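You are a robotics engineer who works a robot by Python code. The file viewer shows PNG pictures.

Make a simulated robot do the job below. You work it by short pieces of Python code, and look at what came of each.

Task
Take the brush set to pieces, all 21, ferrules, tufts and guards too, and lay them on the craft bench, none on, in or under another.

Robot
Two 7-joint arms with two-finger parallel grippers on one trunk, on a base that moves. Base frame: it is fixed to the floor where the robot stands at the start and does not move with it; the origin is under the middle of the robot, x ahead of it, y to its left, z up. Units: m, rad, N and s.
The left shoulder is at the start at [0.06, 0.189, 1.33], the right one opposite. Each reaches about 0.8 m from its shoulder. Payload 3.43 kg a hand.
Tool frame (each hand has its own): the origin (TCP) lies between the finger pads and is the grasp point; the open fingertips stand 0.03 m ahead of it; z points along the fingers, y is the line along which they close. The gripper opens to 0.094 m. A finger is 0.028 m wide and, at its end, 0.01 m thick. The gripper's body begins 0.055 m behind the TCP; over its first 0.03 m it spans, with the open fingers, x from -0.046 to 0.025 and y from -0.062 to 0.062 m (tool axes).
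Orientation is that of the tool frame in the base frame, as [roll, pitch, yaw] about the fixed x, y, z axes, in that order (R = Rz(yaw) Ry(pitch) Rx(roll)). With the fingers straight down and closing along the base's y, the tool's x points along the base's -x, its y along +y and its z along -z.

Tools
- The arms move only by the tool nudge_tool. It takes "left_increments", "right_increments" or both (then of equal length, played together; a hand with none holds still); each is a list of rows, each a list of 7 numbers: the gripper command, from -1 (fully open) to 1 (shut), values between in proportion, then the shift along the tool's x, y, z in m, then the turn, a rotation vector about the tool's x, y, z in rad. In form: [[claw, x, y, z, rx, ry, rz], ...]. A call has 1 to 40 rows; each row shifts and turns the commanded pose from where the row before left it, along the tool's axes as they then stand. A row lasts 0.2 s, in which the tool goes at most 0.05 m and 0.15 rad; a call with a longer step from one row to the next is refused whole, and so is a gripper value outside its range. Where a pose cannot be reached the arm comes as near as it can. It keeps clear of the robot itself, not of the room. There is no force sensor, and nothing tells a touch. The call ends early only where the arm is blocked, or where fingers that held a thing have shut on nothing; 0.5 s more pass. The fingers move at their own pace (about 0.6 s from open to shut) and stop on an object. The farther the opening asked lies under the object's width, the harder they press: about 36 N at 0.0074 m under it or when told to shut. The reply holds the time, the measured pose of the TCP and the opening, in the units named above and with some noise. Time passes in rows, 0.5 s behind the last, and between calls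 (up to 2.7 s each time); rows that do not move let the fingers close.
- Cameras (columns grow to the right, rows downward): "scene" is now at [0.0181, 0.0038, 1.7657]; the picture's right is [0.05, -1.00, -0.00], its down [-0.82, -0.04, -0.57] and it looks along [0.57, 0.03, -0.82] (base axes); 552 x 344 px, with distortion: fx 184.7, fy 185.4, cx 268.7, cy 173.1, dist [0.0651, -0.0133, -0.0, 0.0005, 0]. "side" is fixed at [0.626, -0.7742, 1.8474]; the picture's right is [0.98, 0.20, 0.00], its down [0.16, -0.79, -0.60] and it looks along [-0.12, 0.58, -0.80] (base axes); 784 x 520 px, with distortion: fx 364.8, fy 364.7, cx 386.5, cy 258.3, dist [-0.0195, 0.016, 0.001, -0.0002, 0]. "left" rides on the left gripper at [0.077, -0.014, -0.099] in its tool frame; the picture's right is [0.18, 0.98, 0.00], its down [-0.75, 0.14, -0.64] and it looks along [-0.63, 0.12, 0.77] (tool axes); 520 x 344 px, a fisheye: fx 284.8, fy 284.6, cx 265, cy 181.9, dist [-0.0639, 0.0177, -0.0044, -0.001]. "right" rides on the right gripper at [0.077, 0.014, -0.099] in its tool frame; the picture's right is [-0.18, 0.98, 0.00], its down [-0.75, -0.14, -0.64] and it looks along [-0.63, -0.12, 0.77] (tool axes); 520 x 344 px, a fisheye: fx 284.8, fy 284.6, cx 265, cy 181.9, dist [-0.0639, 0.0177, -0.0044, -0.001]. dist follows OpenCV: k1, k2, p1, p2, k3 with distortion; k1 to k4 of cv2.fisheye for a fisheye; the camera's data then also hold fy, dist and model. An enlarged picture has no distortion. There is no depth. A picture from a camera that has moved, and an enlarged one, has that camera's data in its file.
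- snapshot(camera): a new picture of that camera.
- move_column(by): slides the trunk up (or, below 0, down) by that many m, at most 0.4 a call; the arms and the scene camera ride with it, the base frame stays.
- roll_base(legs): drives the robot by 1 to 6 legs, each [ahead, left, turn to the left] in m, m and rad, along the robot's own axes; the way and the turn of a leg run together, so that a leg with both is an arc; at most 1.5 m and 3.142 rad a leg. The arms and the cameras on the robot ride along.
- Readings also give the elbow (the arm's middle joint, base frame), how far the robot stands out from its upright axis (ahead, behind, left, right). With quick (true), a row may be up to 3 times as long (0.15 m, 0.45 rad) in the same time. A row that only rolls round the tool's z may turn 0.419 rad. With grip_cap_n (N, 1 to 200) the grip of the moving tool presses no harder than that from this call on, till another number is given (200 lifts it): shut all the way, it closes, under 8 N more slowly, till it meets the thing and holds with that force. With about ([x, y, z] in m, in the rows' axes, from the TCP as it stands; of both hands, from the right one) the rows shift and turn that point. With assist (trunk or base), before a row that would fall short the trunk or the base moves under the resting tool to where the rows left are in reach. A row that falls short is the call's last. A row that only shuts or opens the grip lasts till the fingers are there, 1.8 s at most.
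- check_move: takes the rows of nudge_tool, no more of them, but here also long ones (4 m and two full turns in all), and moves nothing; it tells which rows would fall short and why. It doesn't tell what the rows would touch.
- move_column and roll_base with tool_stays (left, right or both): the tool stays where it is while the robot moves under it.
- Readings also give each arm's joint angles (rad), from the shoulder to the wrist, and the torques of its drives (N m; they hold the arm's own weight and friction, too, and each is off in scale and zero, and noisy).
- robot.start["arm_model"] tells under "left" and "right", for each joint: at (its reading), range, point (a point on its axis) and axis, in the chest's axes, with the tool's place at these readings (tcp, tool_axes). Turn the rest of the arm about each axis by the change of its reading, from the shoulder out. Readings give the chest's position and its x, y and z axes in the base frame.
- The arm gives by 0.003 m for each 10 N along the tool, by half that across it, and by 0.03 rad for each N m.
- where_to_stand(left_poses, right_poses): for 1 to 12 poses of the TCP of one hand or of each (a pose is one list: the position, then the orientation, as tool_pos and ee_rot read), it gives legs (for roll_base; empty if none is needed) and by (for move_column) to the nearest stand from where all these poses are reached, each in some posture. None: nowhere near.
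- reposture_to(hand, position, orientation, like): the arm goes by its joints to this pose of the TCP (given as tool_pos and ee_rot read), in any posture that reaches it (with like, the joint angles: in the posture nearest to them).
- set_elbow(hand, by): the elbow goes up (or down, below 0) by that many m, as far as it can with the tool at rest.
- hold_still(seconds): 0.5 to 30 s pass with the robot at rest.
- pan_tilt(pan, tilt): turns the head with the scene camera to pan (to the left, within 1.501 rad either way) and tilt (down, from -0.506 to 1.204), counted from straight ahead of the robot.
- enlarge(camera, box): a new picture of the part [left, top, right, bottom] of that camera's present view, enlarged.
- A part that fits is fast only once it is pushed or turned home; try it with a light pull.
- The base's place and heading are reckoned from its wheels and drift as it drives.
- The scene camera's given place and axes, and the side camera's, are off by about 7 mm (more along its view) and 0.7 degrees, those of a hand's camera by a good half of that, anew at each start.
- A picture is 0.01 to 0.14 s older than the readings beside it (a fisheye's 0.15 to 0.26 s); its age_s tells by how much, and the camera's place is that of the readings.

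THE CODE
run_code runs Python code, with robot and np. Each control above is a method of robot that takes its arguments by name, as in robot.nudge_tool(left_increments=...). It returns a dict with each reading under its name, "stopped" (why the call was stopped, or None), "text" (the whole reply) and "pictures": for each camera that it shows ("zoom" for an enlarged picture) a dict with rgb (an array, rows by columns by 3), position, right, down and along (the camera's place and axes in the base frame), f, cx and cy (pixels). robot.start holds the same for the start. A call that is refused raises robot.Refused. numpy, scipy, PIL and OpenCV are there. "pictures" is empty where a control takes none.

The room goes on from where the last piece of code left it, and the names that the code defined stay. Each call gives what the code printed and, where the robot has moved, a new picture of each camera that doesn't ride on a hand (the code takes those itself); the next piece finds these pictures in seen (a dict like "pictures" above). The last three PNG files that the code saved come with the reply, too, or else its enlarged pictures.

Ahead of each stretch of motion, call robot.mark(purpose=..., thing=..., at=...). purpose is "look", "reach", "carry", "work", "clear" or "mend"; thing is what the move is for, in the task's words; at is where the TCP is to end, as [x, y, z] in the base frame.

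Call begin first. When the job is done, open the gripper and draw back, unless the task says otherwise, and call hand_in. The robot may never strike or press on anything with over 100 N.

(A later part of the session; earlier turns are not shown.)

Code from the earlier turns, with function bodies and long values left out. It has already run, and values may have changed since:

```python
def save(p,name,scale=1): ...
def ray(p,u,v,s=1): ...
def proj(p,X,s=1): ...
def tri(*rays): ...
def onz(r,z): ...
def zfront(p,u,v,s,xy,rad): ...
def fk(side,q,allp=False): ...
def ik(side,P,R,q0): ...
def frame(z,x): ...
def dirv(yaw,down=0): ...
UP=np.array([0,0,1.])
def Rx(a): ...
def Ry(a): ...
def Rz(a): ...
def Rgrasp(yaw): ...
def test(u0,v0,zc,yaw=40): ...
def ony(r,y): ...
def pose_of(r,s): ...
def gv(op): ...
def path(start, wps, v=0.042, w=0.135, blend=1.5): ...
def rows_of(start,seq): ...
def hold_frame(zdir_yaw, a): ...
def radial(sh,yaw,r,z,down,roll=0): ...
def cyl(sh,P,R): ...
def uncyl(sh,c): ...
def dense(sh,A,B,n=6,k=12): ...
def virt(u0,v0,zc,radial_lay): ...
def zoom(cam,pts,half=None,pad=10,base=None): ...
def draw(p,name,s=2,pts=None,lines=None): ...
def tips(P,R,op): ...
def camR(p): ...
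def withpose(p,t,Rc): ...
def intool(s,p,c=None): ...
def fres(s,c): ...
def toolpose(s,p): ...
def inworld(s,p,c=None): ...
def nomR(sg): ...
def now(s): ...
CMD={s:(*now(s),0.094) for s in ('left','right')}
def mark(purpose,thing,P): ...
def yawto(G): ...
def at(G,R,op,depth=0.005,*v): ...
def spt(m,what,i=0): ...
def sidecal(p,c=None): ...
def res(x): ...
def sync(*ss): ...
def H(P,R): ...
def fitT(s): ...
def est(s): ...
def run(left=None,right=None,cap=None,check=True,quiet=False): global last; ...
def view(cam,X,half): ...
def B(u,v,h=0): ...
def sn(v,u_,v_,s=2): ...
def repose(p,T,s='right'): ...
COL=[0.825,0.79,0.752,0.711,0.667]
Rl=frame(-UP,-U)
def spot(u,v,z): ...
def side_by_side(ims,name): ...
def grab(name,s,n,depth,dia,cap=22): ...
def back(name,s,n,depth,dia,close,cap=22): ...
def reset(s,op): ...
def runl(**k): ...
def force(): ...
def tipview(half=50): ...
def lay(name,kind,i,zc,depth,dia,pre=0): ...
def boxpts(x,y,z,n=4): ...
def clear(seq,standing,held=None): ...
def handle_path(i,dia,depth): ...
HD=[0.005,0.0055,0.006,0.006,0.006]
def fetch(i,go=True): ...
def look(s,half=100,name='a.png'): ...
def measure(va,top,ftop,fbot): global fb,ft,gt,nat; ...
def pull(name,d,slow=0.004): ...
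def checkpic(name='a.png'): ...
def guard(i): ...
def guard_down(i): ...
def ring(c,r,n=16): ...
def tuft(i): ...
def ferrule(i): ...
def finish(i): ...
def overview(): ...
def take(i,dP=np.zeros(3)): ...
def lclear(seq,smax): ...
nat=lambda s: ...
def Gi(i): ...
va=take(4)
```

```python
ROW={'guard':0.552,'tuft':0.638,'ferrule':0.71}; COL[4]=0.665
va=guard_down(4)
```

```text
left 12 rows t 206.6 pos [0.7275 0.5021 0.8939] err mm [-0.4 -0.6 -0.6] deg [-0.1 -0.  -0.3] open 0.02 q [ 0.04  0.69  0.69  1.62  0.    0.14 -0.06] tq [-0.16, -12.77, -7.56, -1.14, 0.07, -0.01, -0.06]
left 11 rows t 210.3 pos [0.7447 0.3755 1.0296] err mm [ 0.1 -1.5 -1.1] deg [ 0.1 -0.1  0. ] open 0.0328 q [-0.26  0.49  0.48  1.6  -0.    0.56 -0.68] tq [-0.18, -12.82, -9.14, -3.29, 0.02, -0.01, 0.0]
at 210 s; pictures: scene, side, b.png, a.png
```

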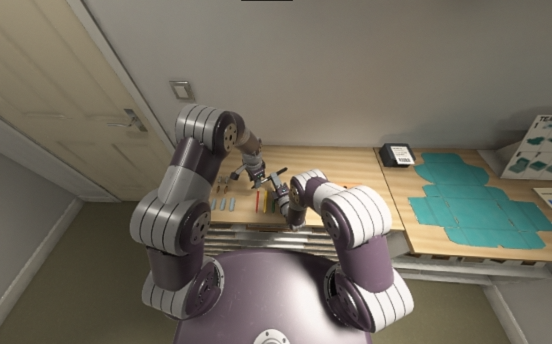

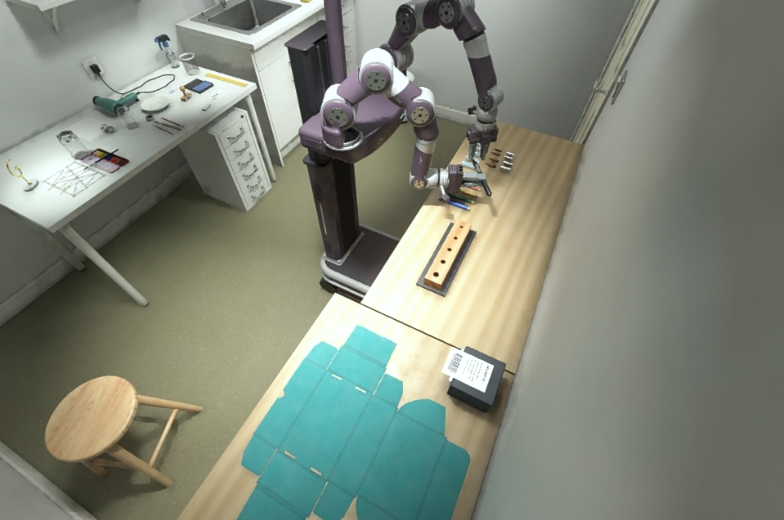

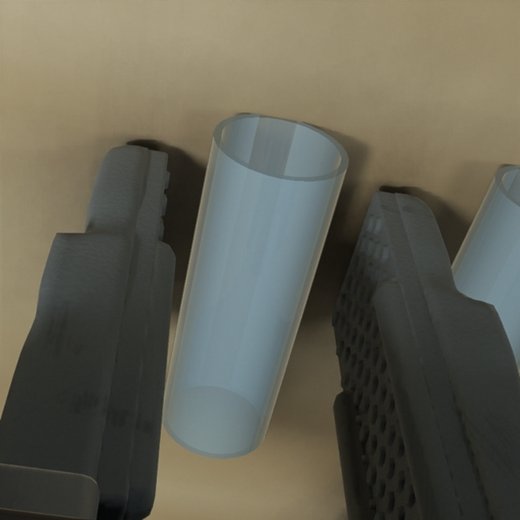

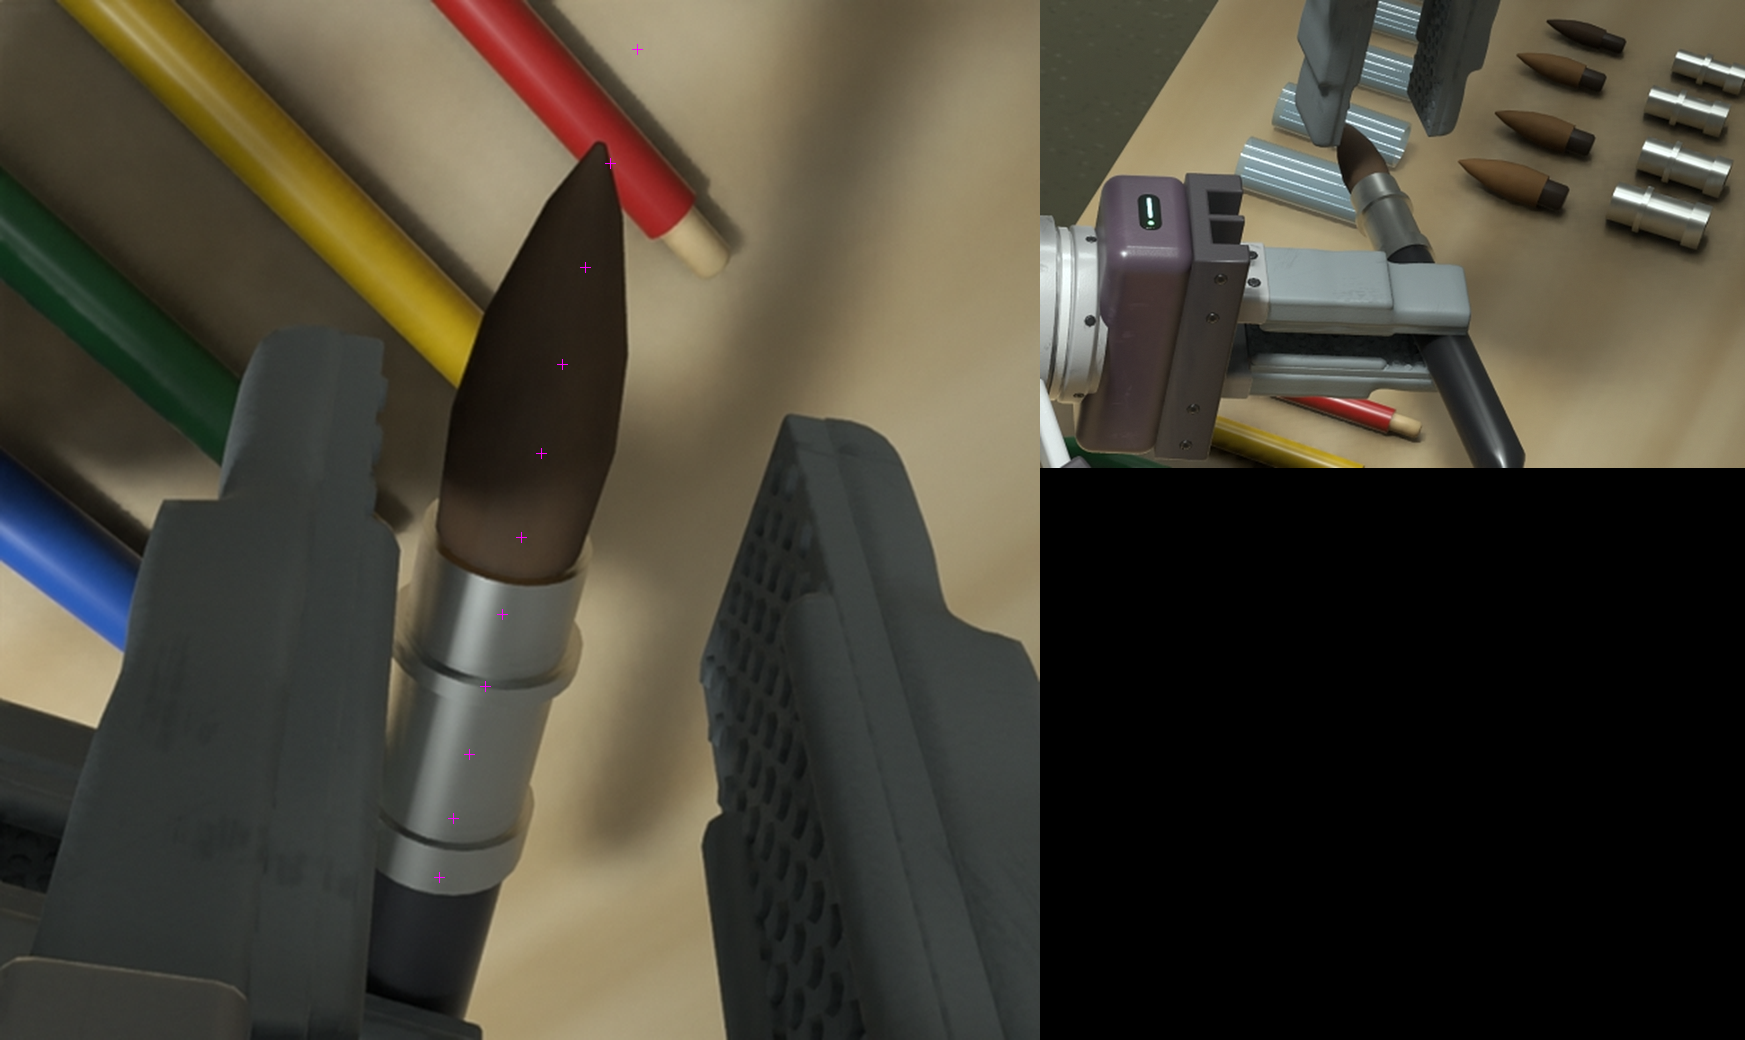

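```python
measure(va,(600,143),(509,536),(446,840)); tuft(4)
```

```text
guard top [ 0.1216 -0.0013] ferrule top [ 0.0799 -0.0013] bottom [ 0.0363 -0.0003]
left 4 rows t 212.5 pos [0.7447 0.3746 1.0016] err mm [ 0.3 -1.4  0.2] deg [-0.   0.2  0. ] open 0.0152 q [-0.26  0.56  0.5   1.57  0.    0.51 -0.69] tq [-0.04, -12.31, -8.86, -2.92, -0.07, 0.0, 0.04]
left 6 rows t 214.2 pos [0.7341 0.4026 1.0016] err mm [ 1.  0. -0.] deg [0.1 0.2 0.1] open 0.0152 q [-0.21  0.49  0.54  1.66  0.    0.46 -0.74] tq [-0.74, -12.46, -9.07, -2.91, -0.07, 0.13, 0.03]
right opening 0.0166 force (-0.3, 0.1)
at 214 s; pictures: scene, side, a.png
```

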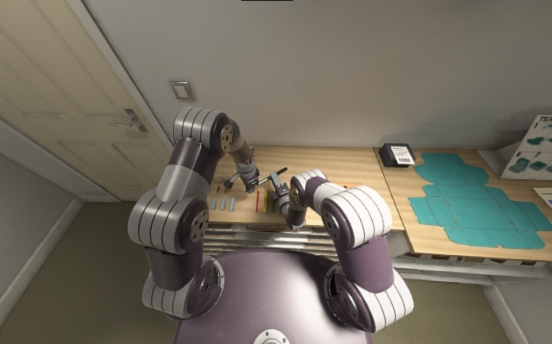

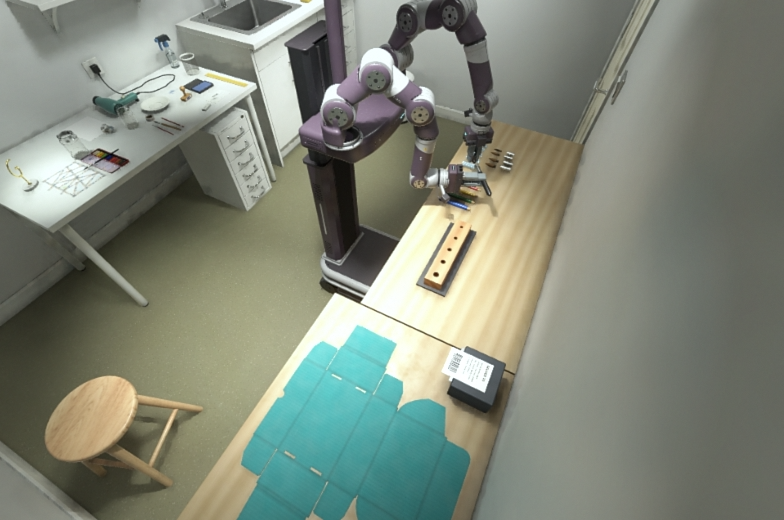

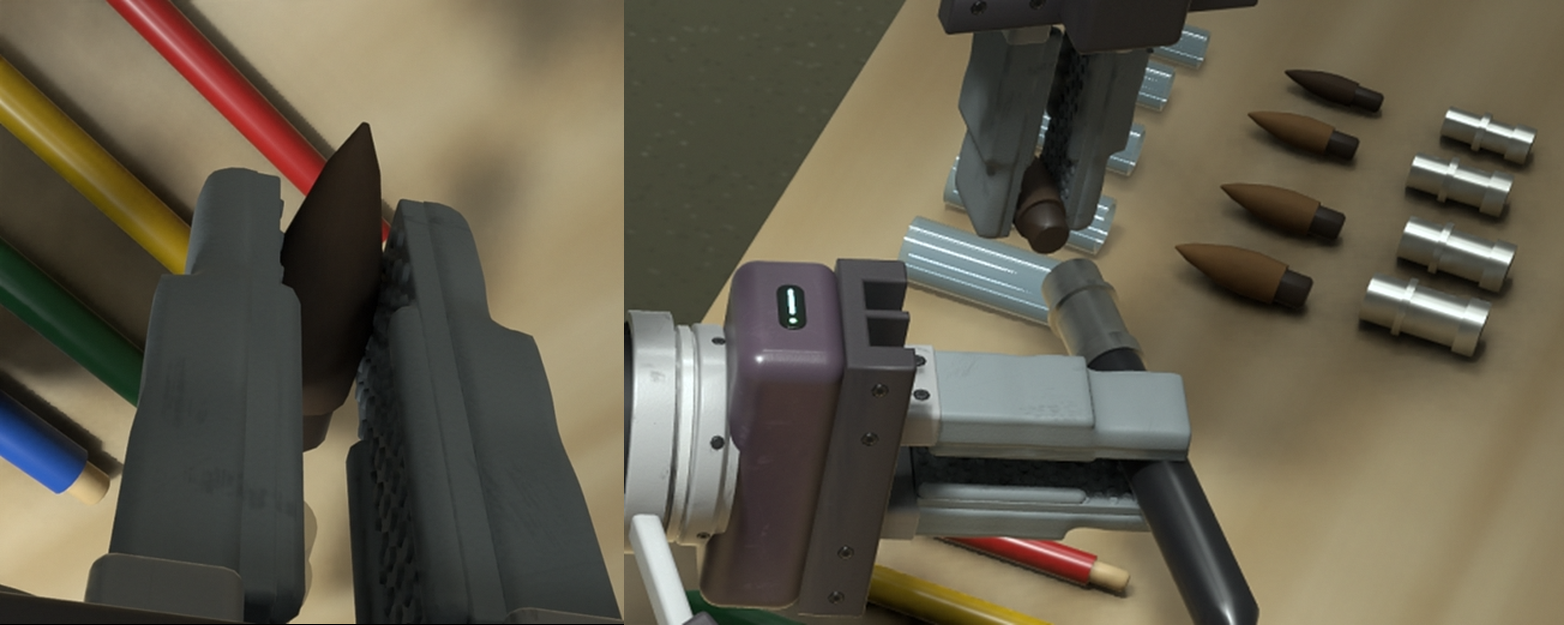

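```python
ferrule(4)
```

```text
left 12 rows t 217.0 pos [0.8104 0.4791 0.8932] err mm [ 1.2 -0.1 -1. ] deg [-0.1  0.1 -0.3] open 0.0152 q [ 0.04  0.89  0.52  1.33  0.    0.4  -0.05] tq [0.01, -14.73, -8.92, -2.67, -0.01, -0.07, 0.0]
left 14 rows t 221.3 pos [0.7591 0.3376 0.9995] err mm [-0.2 -0.  -0.3] deg [-0.   0.  -0.1] open 0.019 q [-0.32  0.64  0.46  1.45  0.    0.58 -0.63] tq [-0.19, -13.94, -9.5, -3.54, 0.02, -0.01, -0.02]
left 7 rows t 223.0 pos [0.7537 0.3516 0.9994] err mm [ 0.1 -0.1 -0.4] deg [-0.   0.   0.1] open 0.019 q [-0.3   0.6   0.48  1.5   0.    0.55 -0.65] tq [-0.33, -13.56, -9.34, -3.49, -0.09, 0.07, 0.07]
right opening 0.0166 force (-0.4, 0.2)
at 223 s; pictures: scene, side, b.png, a.png
```

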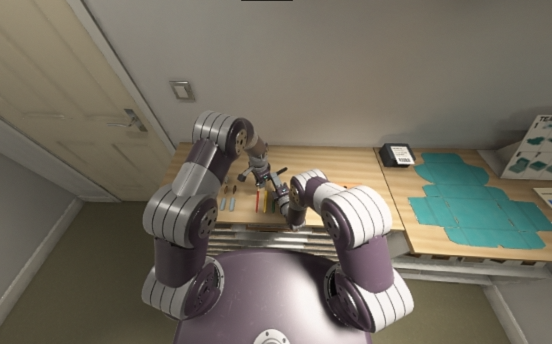

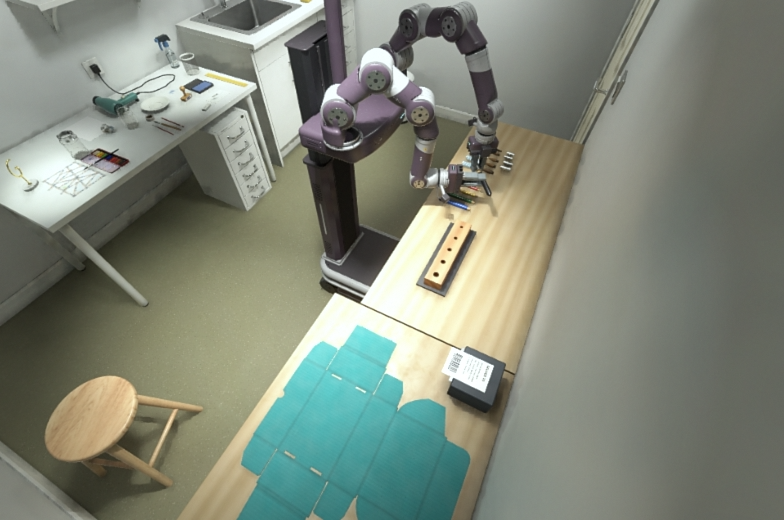

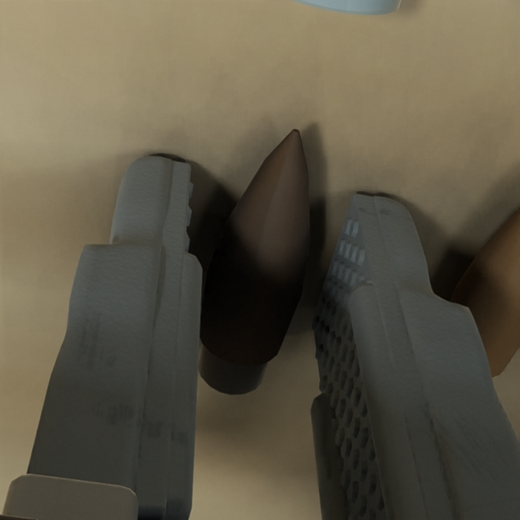

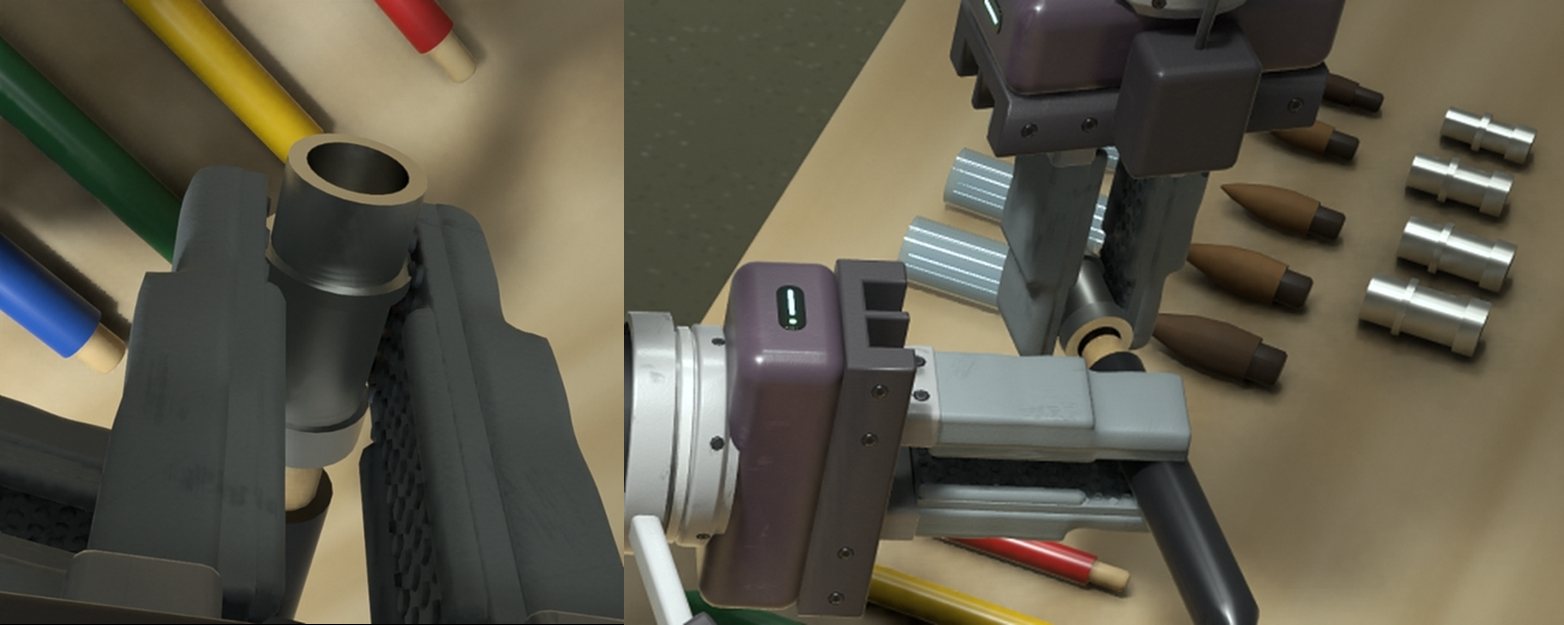

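```python
WAIT=at(B(0.55,0.70,0.24),Rl,0.094)
finish(4)
P,R,o=CMD['right']; e=at(B(0.54,0.33,0.24),Rl,0.094)
mark('clear','black brush handle',e[0]); run(right=path(CMD['right'],[(P+UP*0.04,R,o,0.025),e]))
draw(view('side',B(0.63,0.42),115),'a.png',2); overview(); draw(view('scene',B(0.62,0.46),105),'b.png',2.6)
```

```text
left 13 rows t 226.2 pos [0.8797 0.4598 0.8936] err mm [ 1.3 -1.3  0.1] deg [ 0.2 -0.  -0.1] open 0.019 q [ 0.03  1.12  0.35  1.02 -0.01  0.65 -0.03] tq [-0.28, -16.79, -9.98, -3.69, -0.02, 0.01, -0.03]
{'bench': 0.04, 'block': 0.04, 'brush': 9.0} {'bench': 0.008, 'block': 0.036, 'brush': 9.0}
left 22 rows t 232.0 pos [0.735  0.5364 1.129 ] err mm [ 0.9  0.3 -1.8] deg [-0.2 -0.1 -0.1] open 0.0917 q [ 0.15  0.11  0.48  1.83  0.    0.71 -0.17] tq [-0.09, -8.83, -8.96, -4.18, 0.01, 0.03, -0.02]
right 22 rows t 232.0 pos [0.7061 0.2092 0.8951] err mm [-0.   0.3  0.6] deg [-0.2  0.1  0.4] open 0.0166 q [-0.24  0.98  0.45  1.24  0.08  0.68  0.18] tq [-0.08, -16.08, -8.38, -2.24, 0.03, 0.31, -0.03]
right 9 rows t 234.8 pos [0.6262 0.1826 1.129 ] err mm [-1.9 -0.3  0.5] deg [ 0.2 -0.2 -0.1] open 0.0935 q [-0.18  0.09  0.46  1.89  0.    0.69  0.18] tq [0.17, -8.4, -8.16, -3.84, -0.1, 0.14, 0.05]
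at 235 s; pictures: scene, side, a.png, c.png, b.png
```

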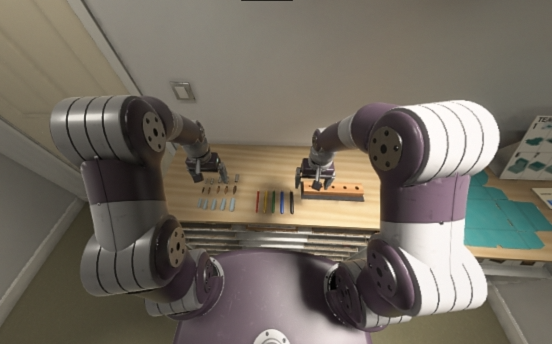

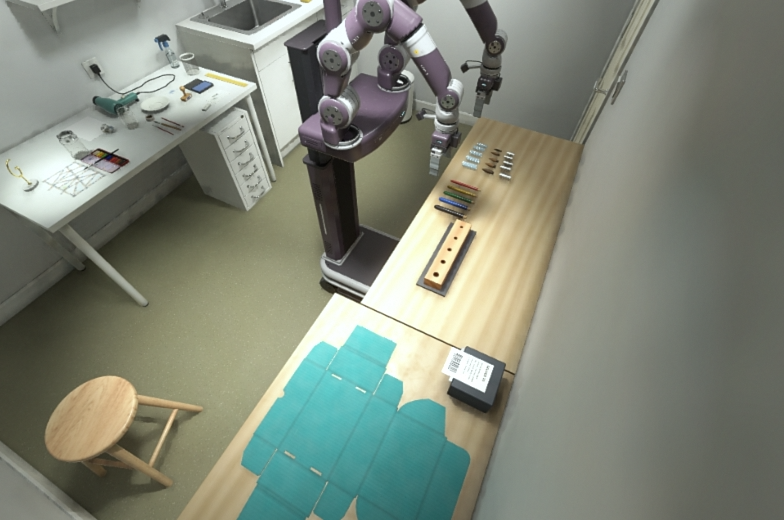

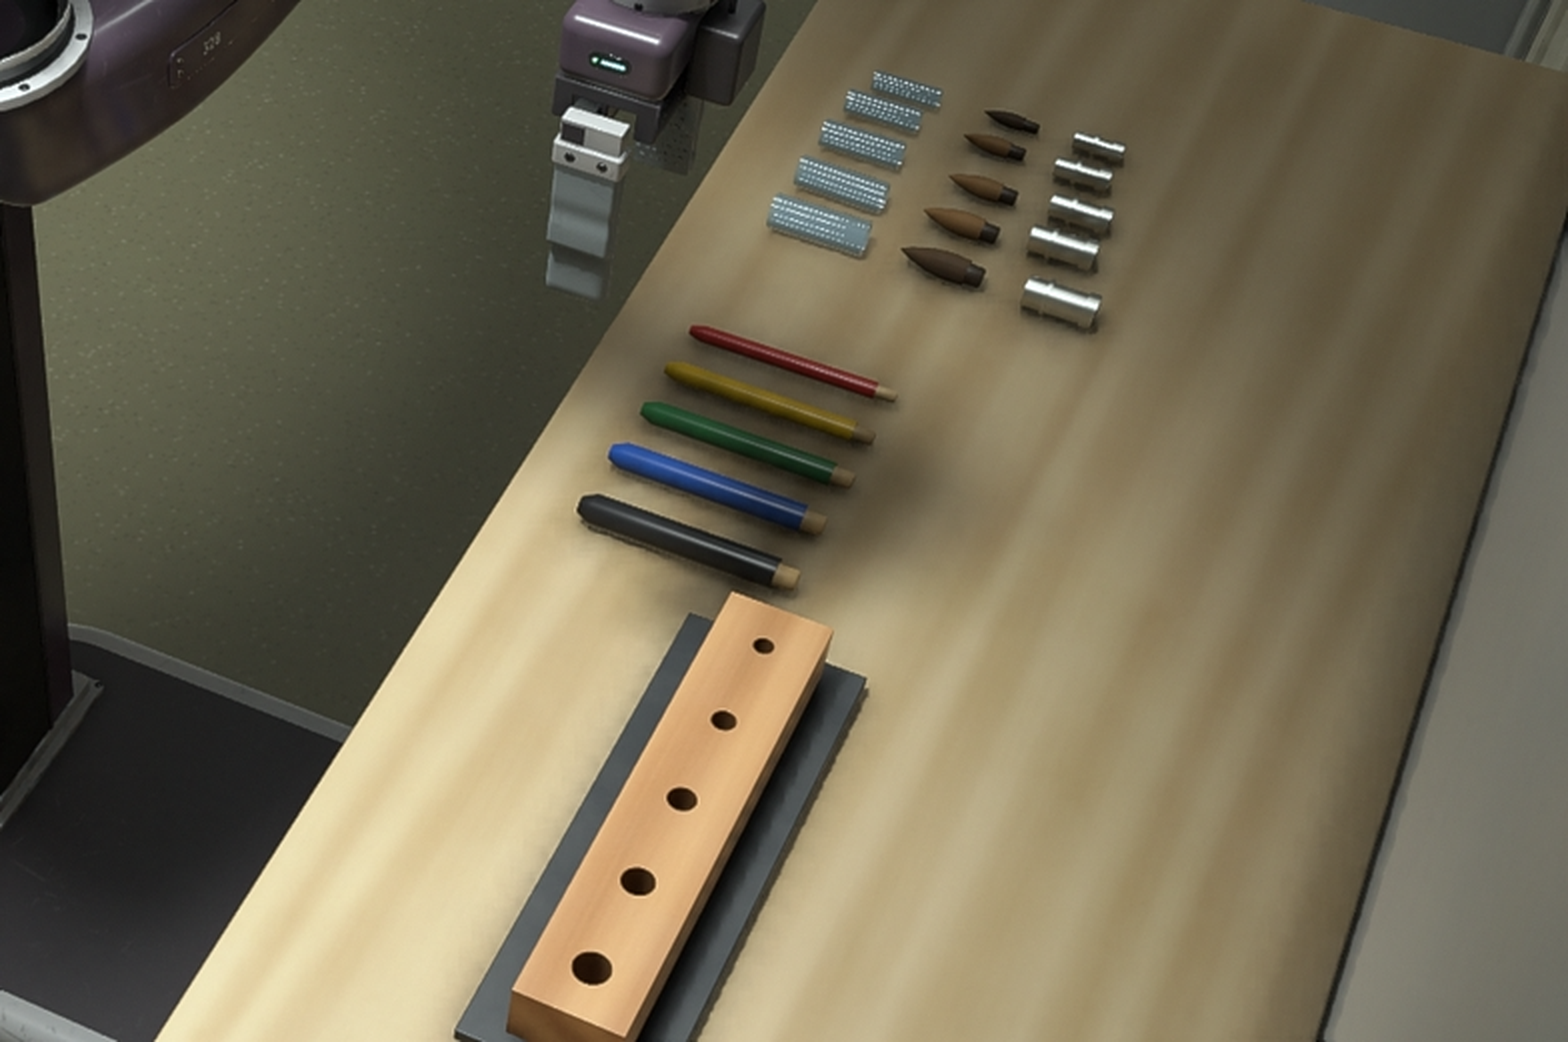

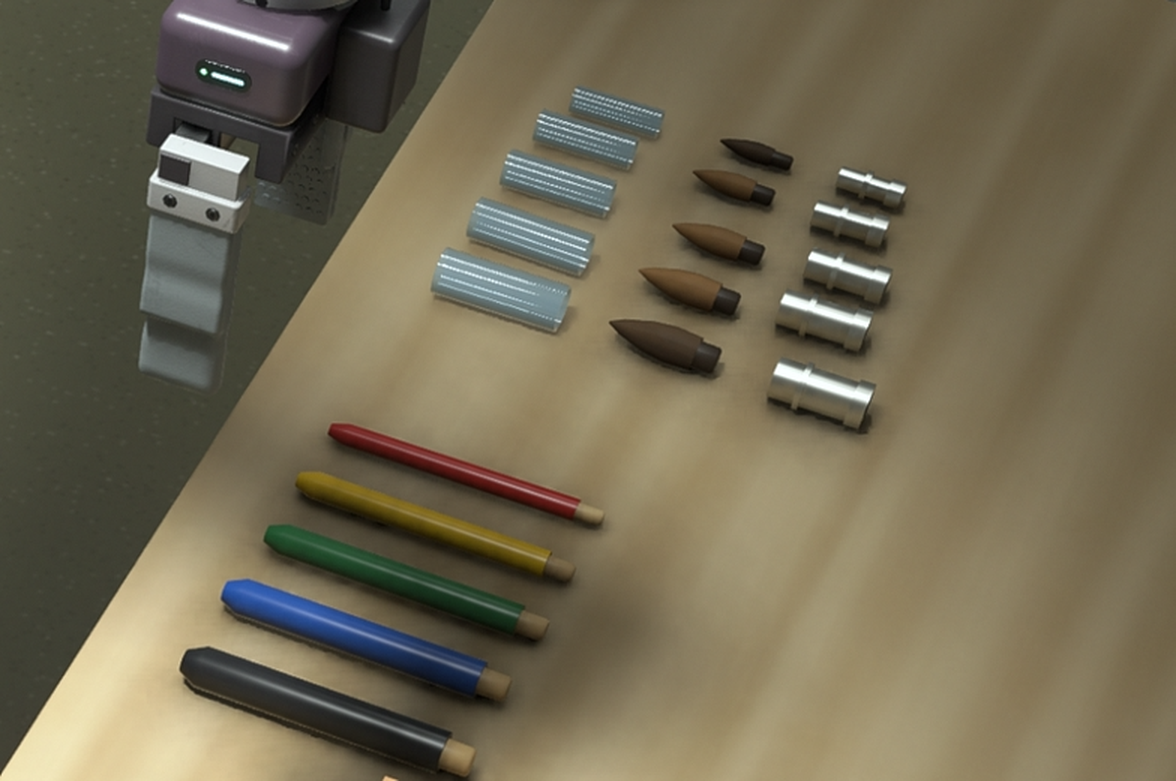

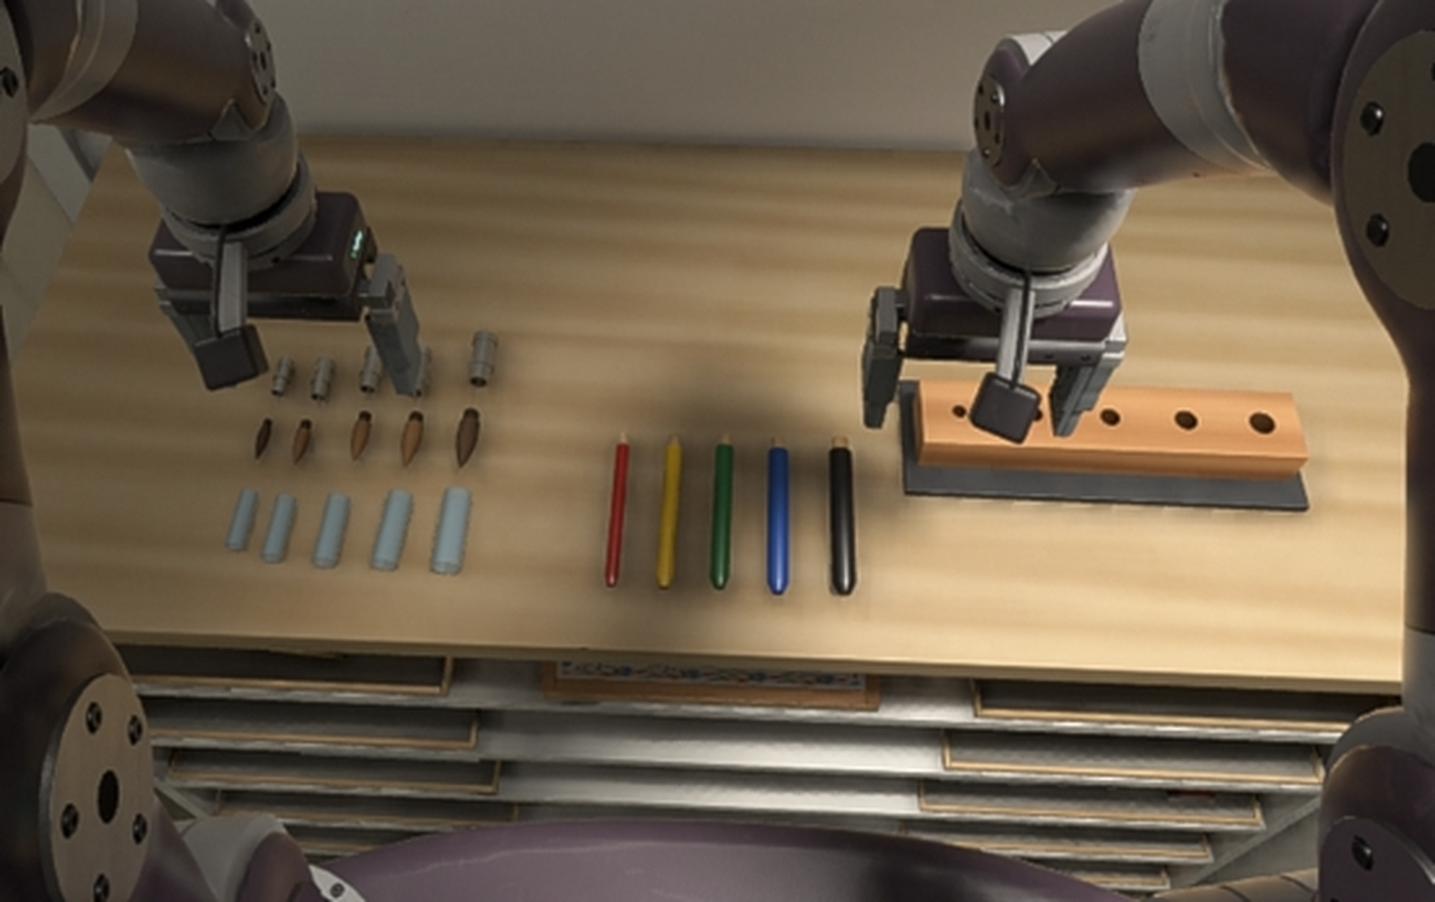

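Request:
hand_in()

```text
Handed in.
```

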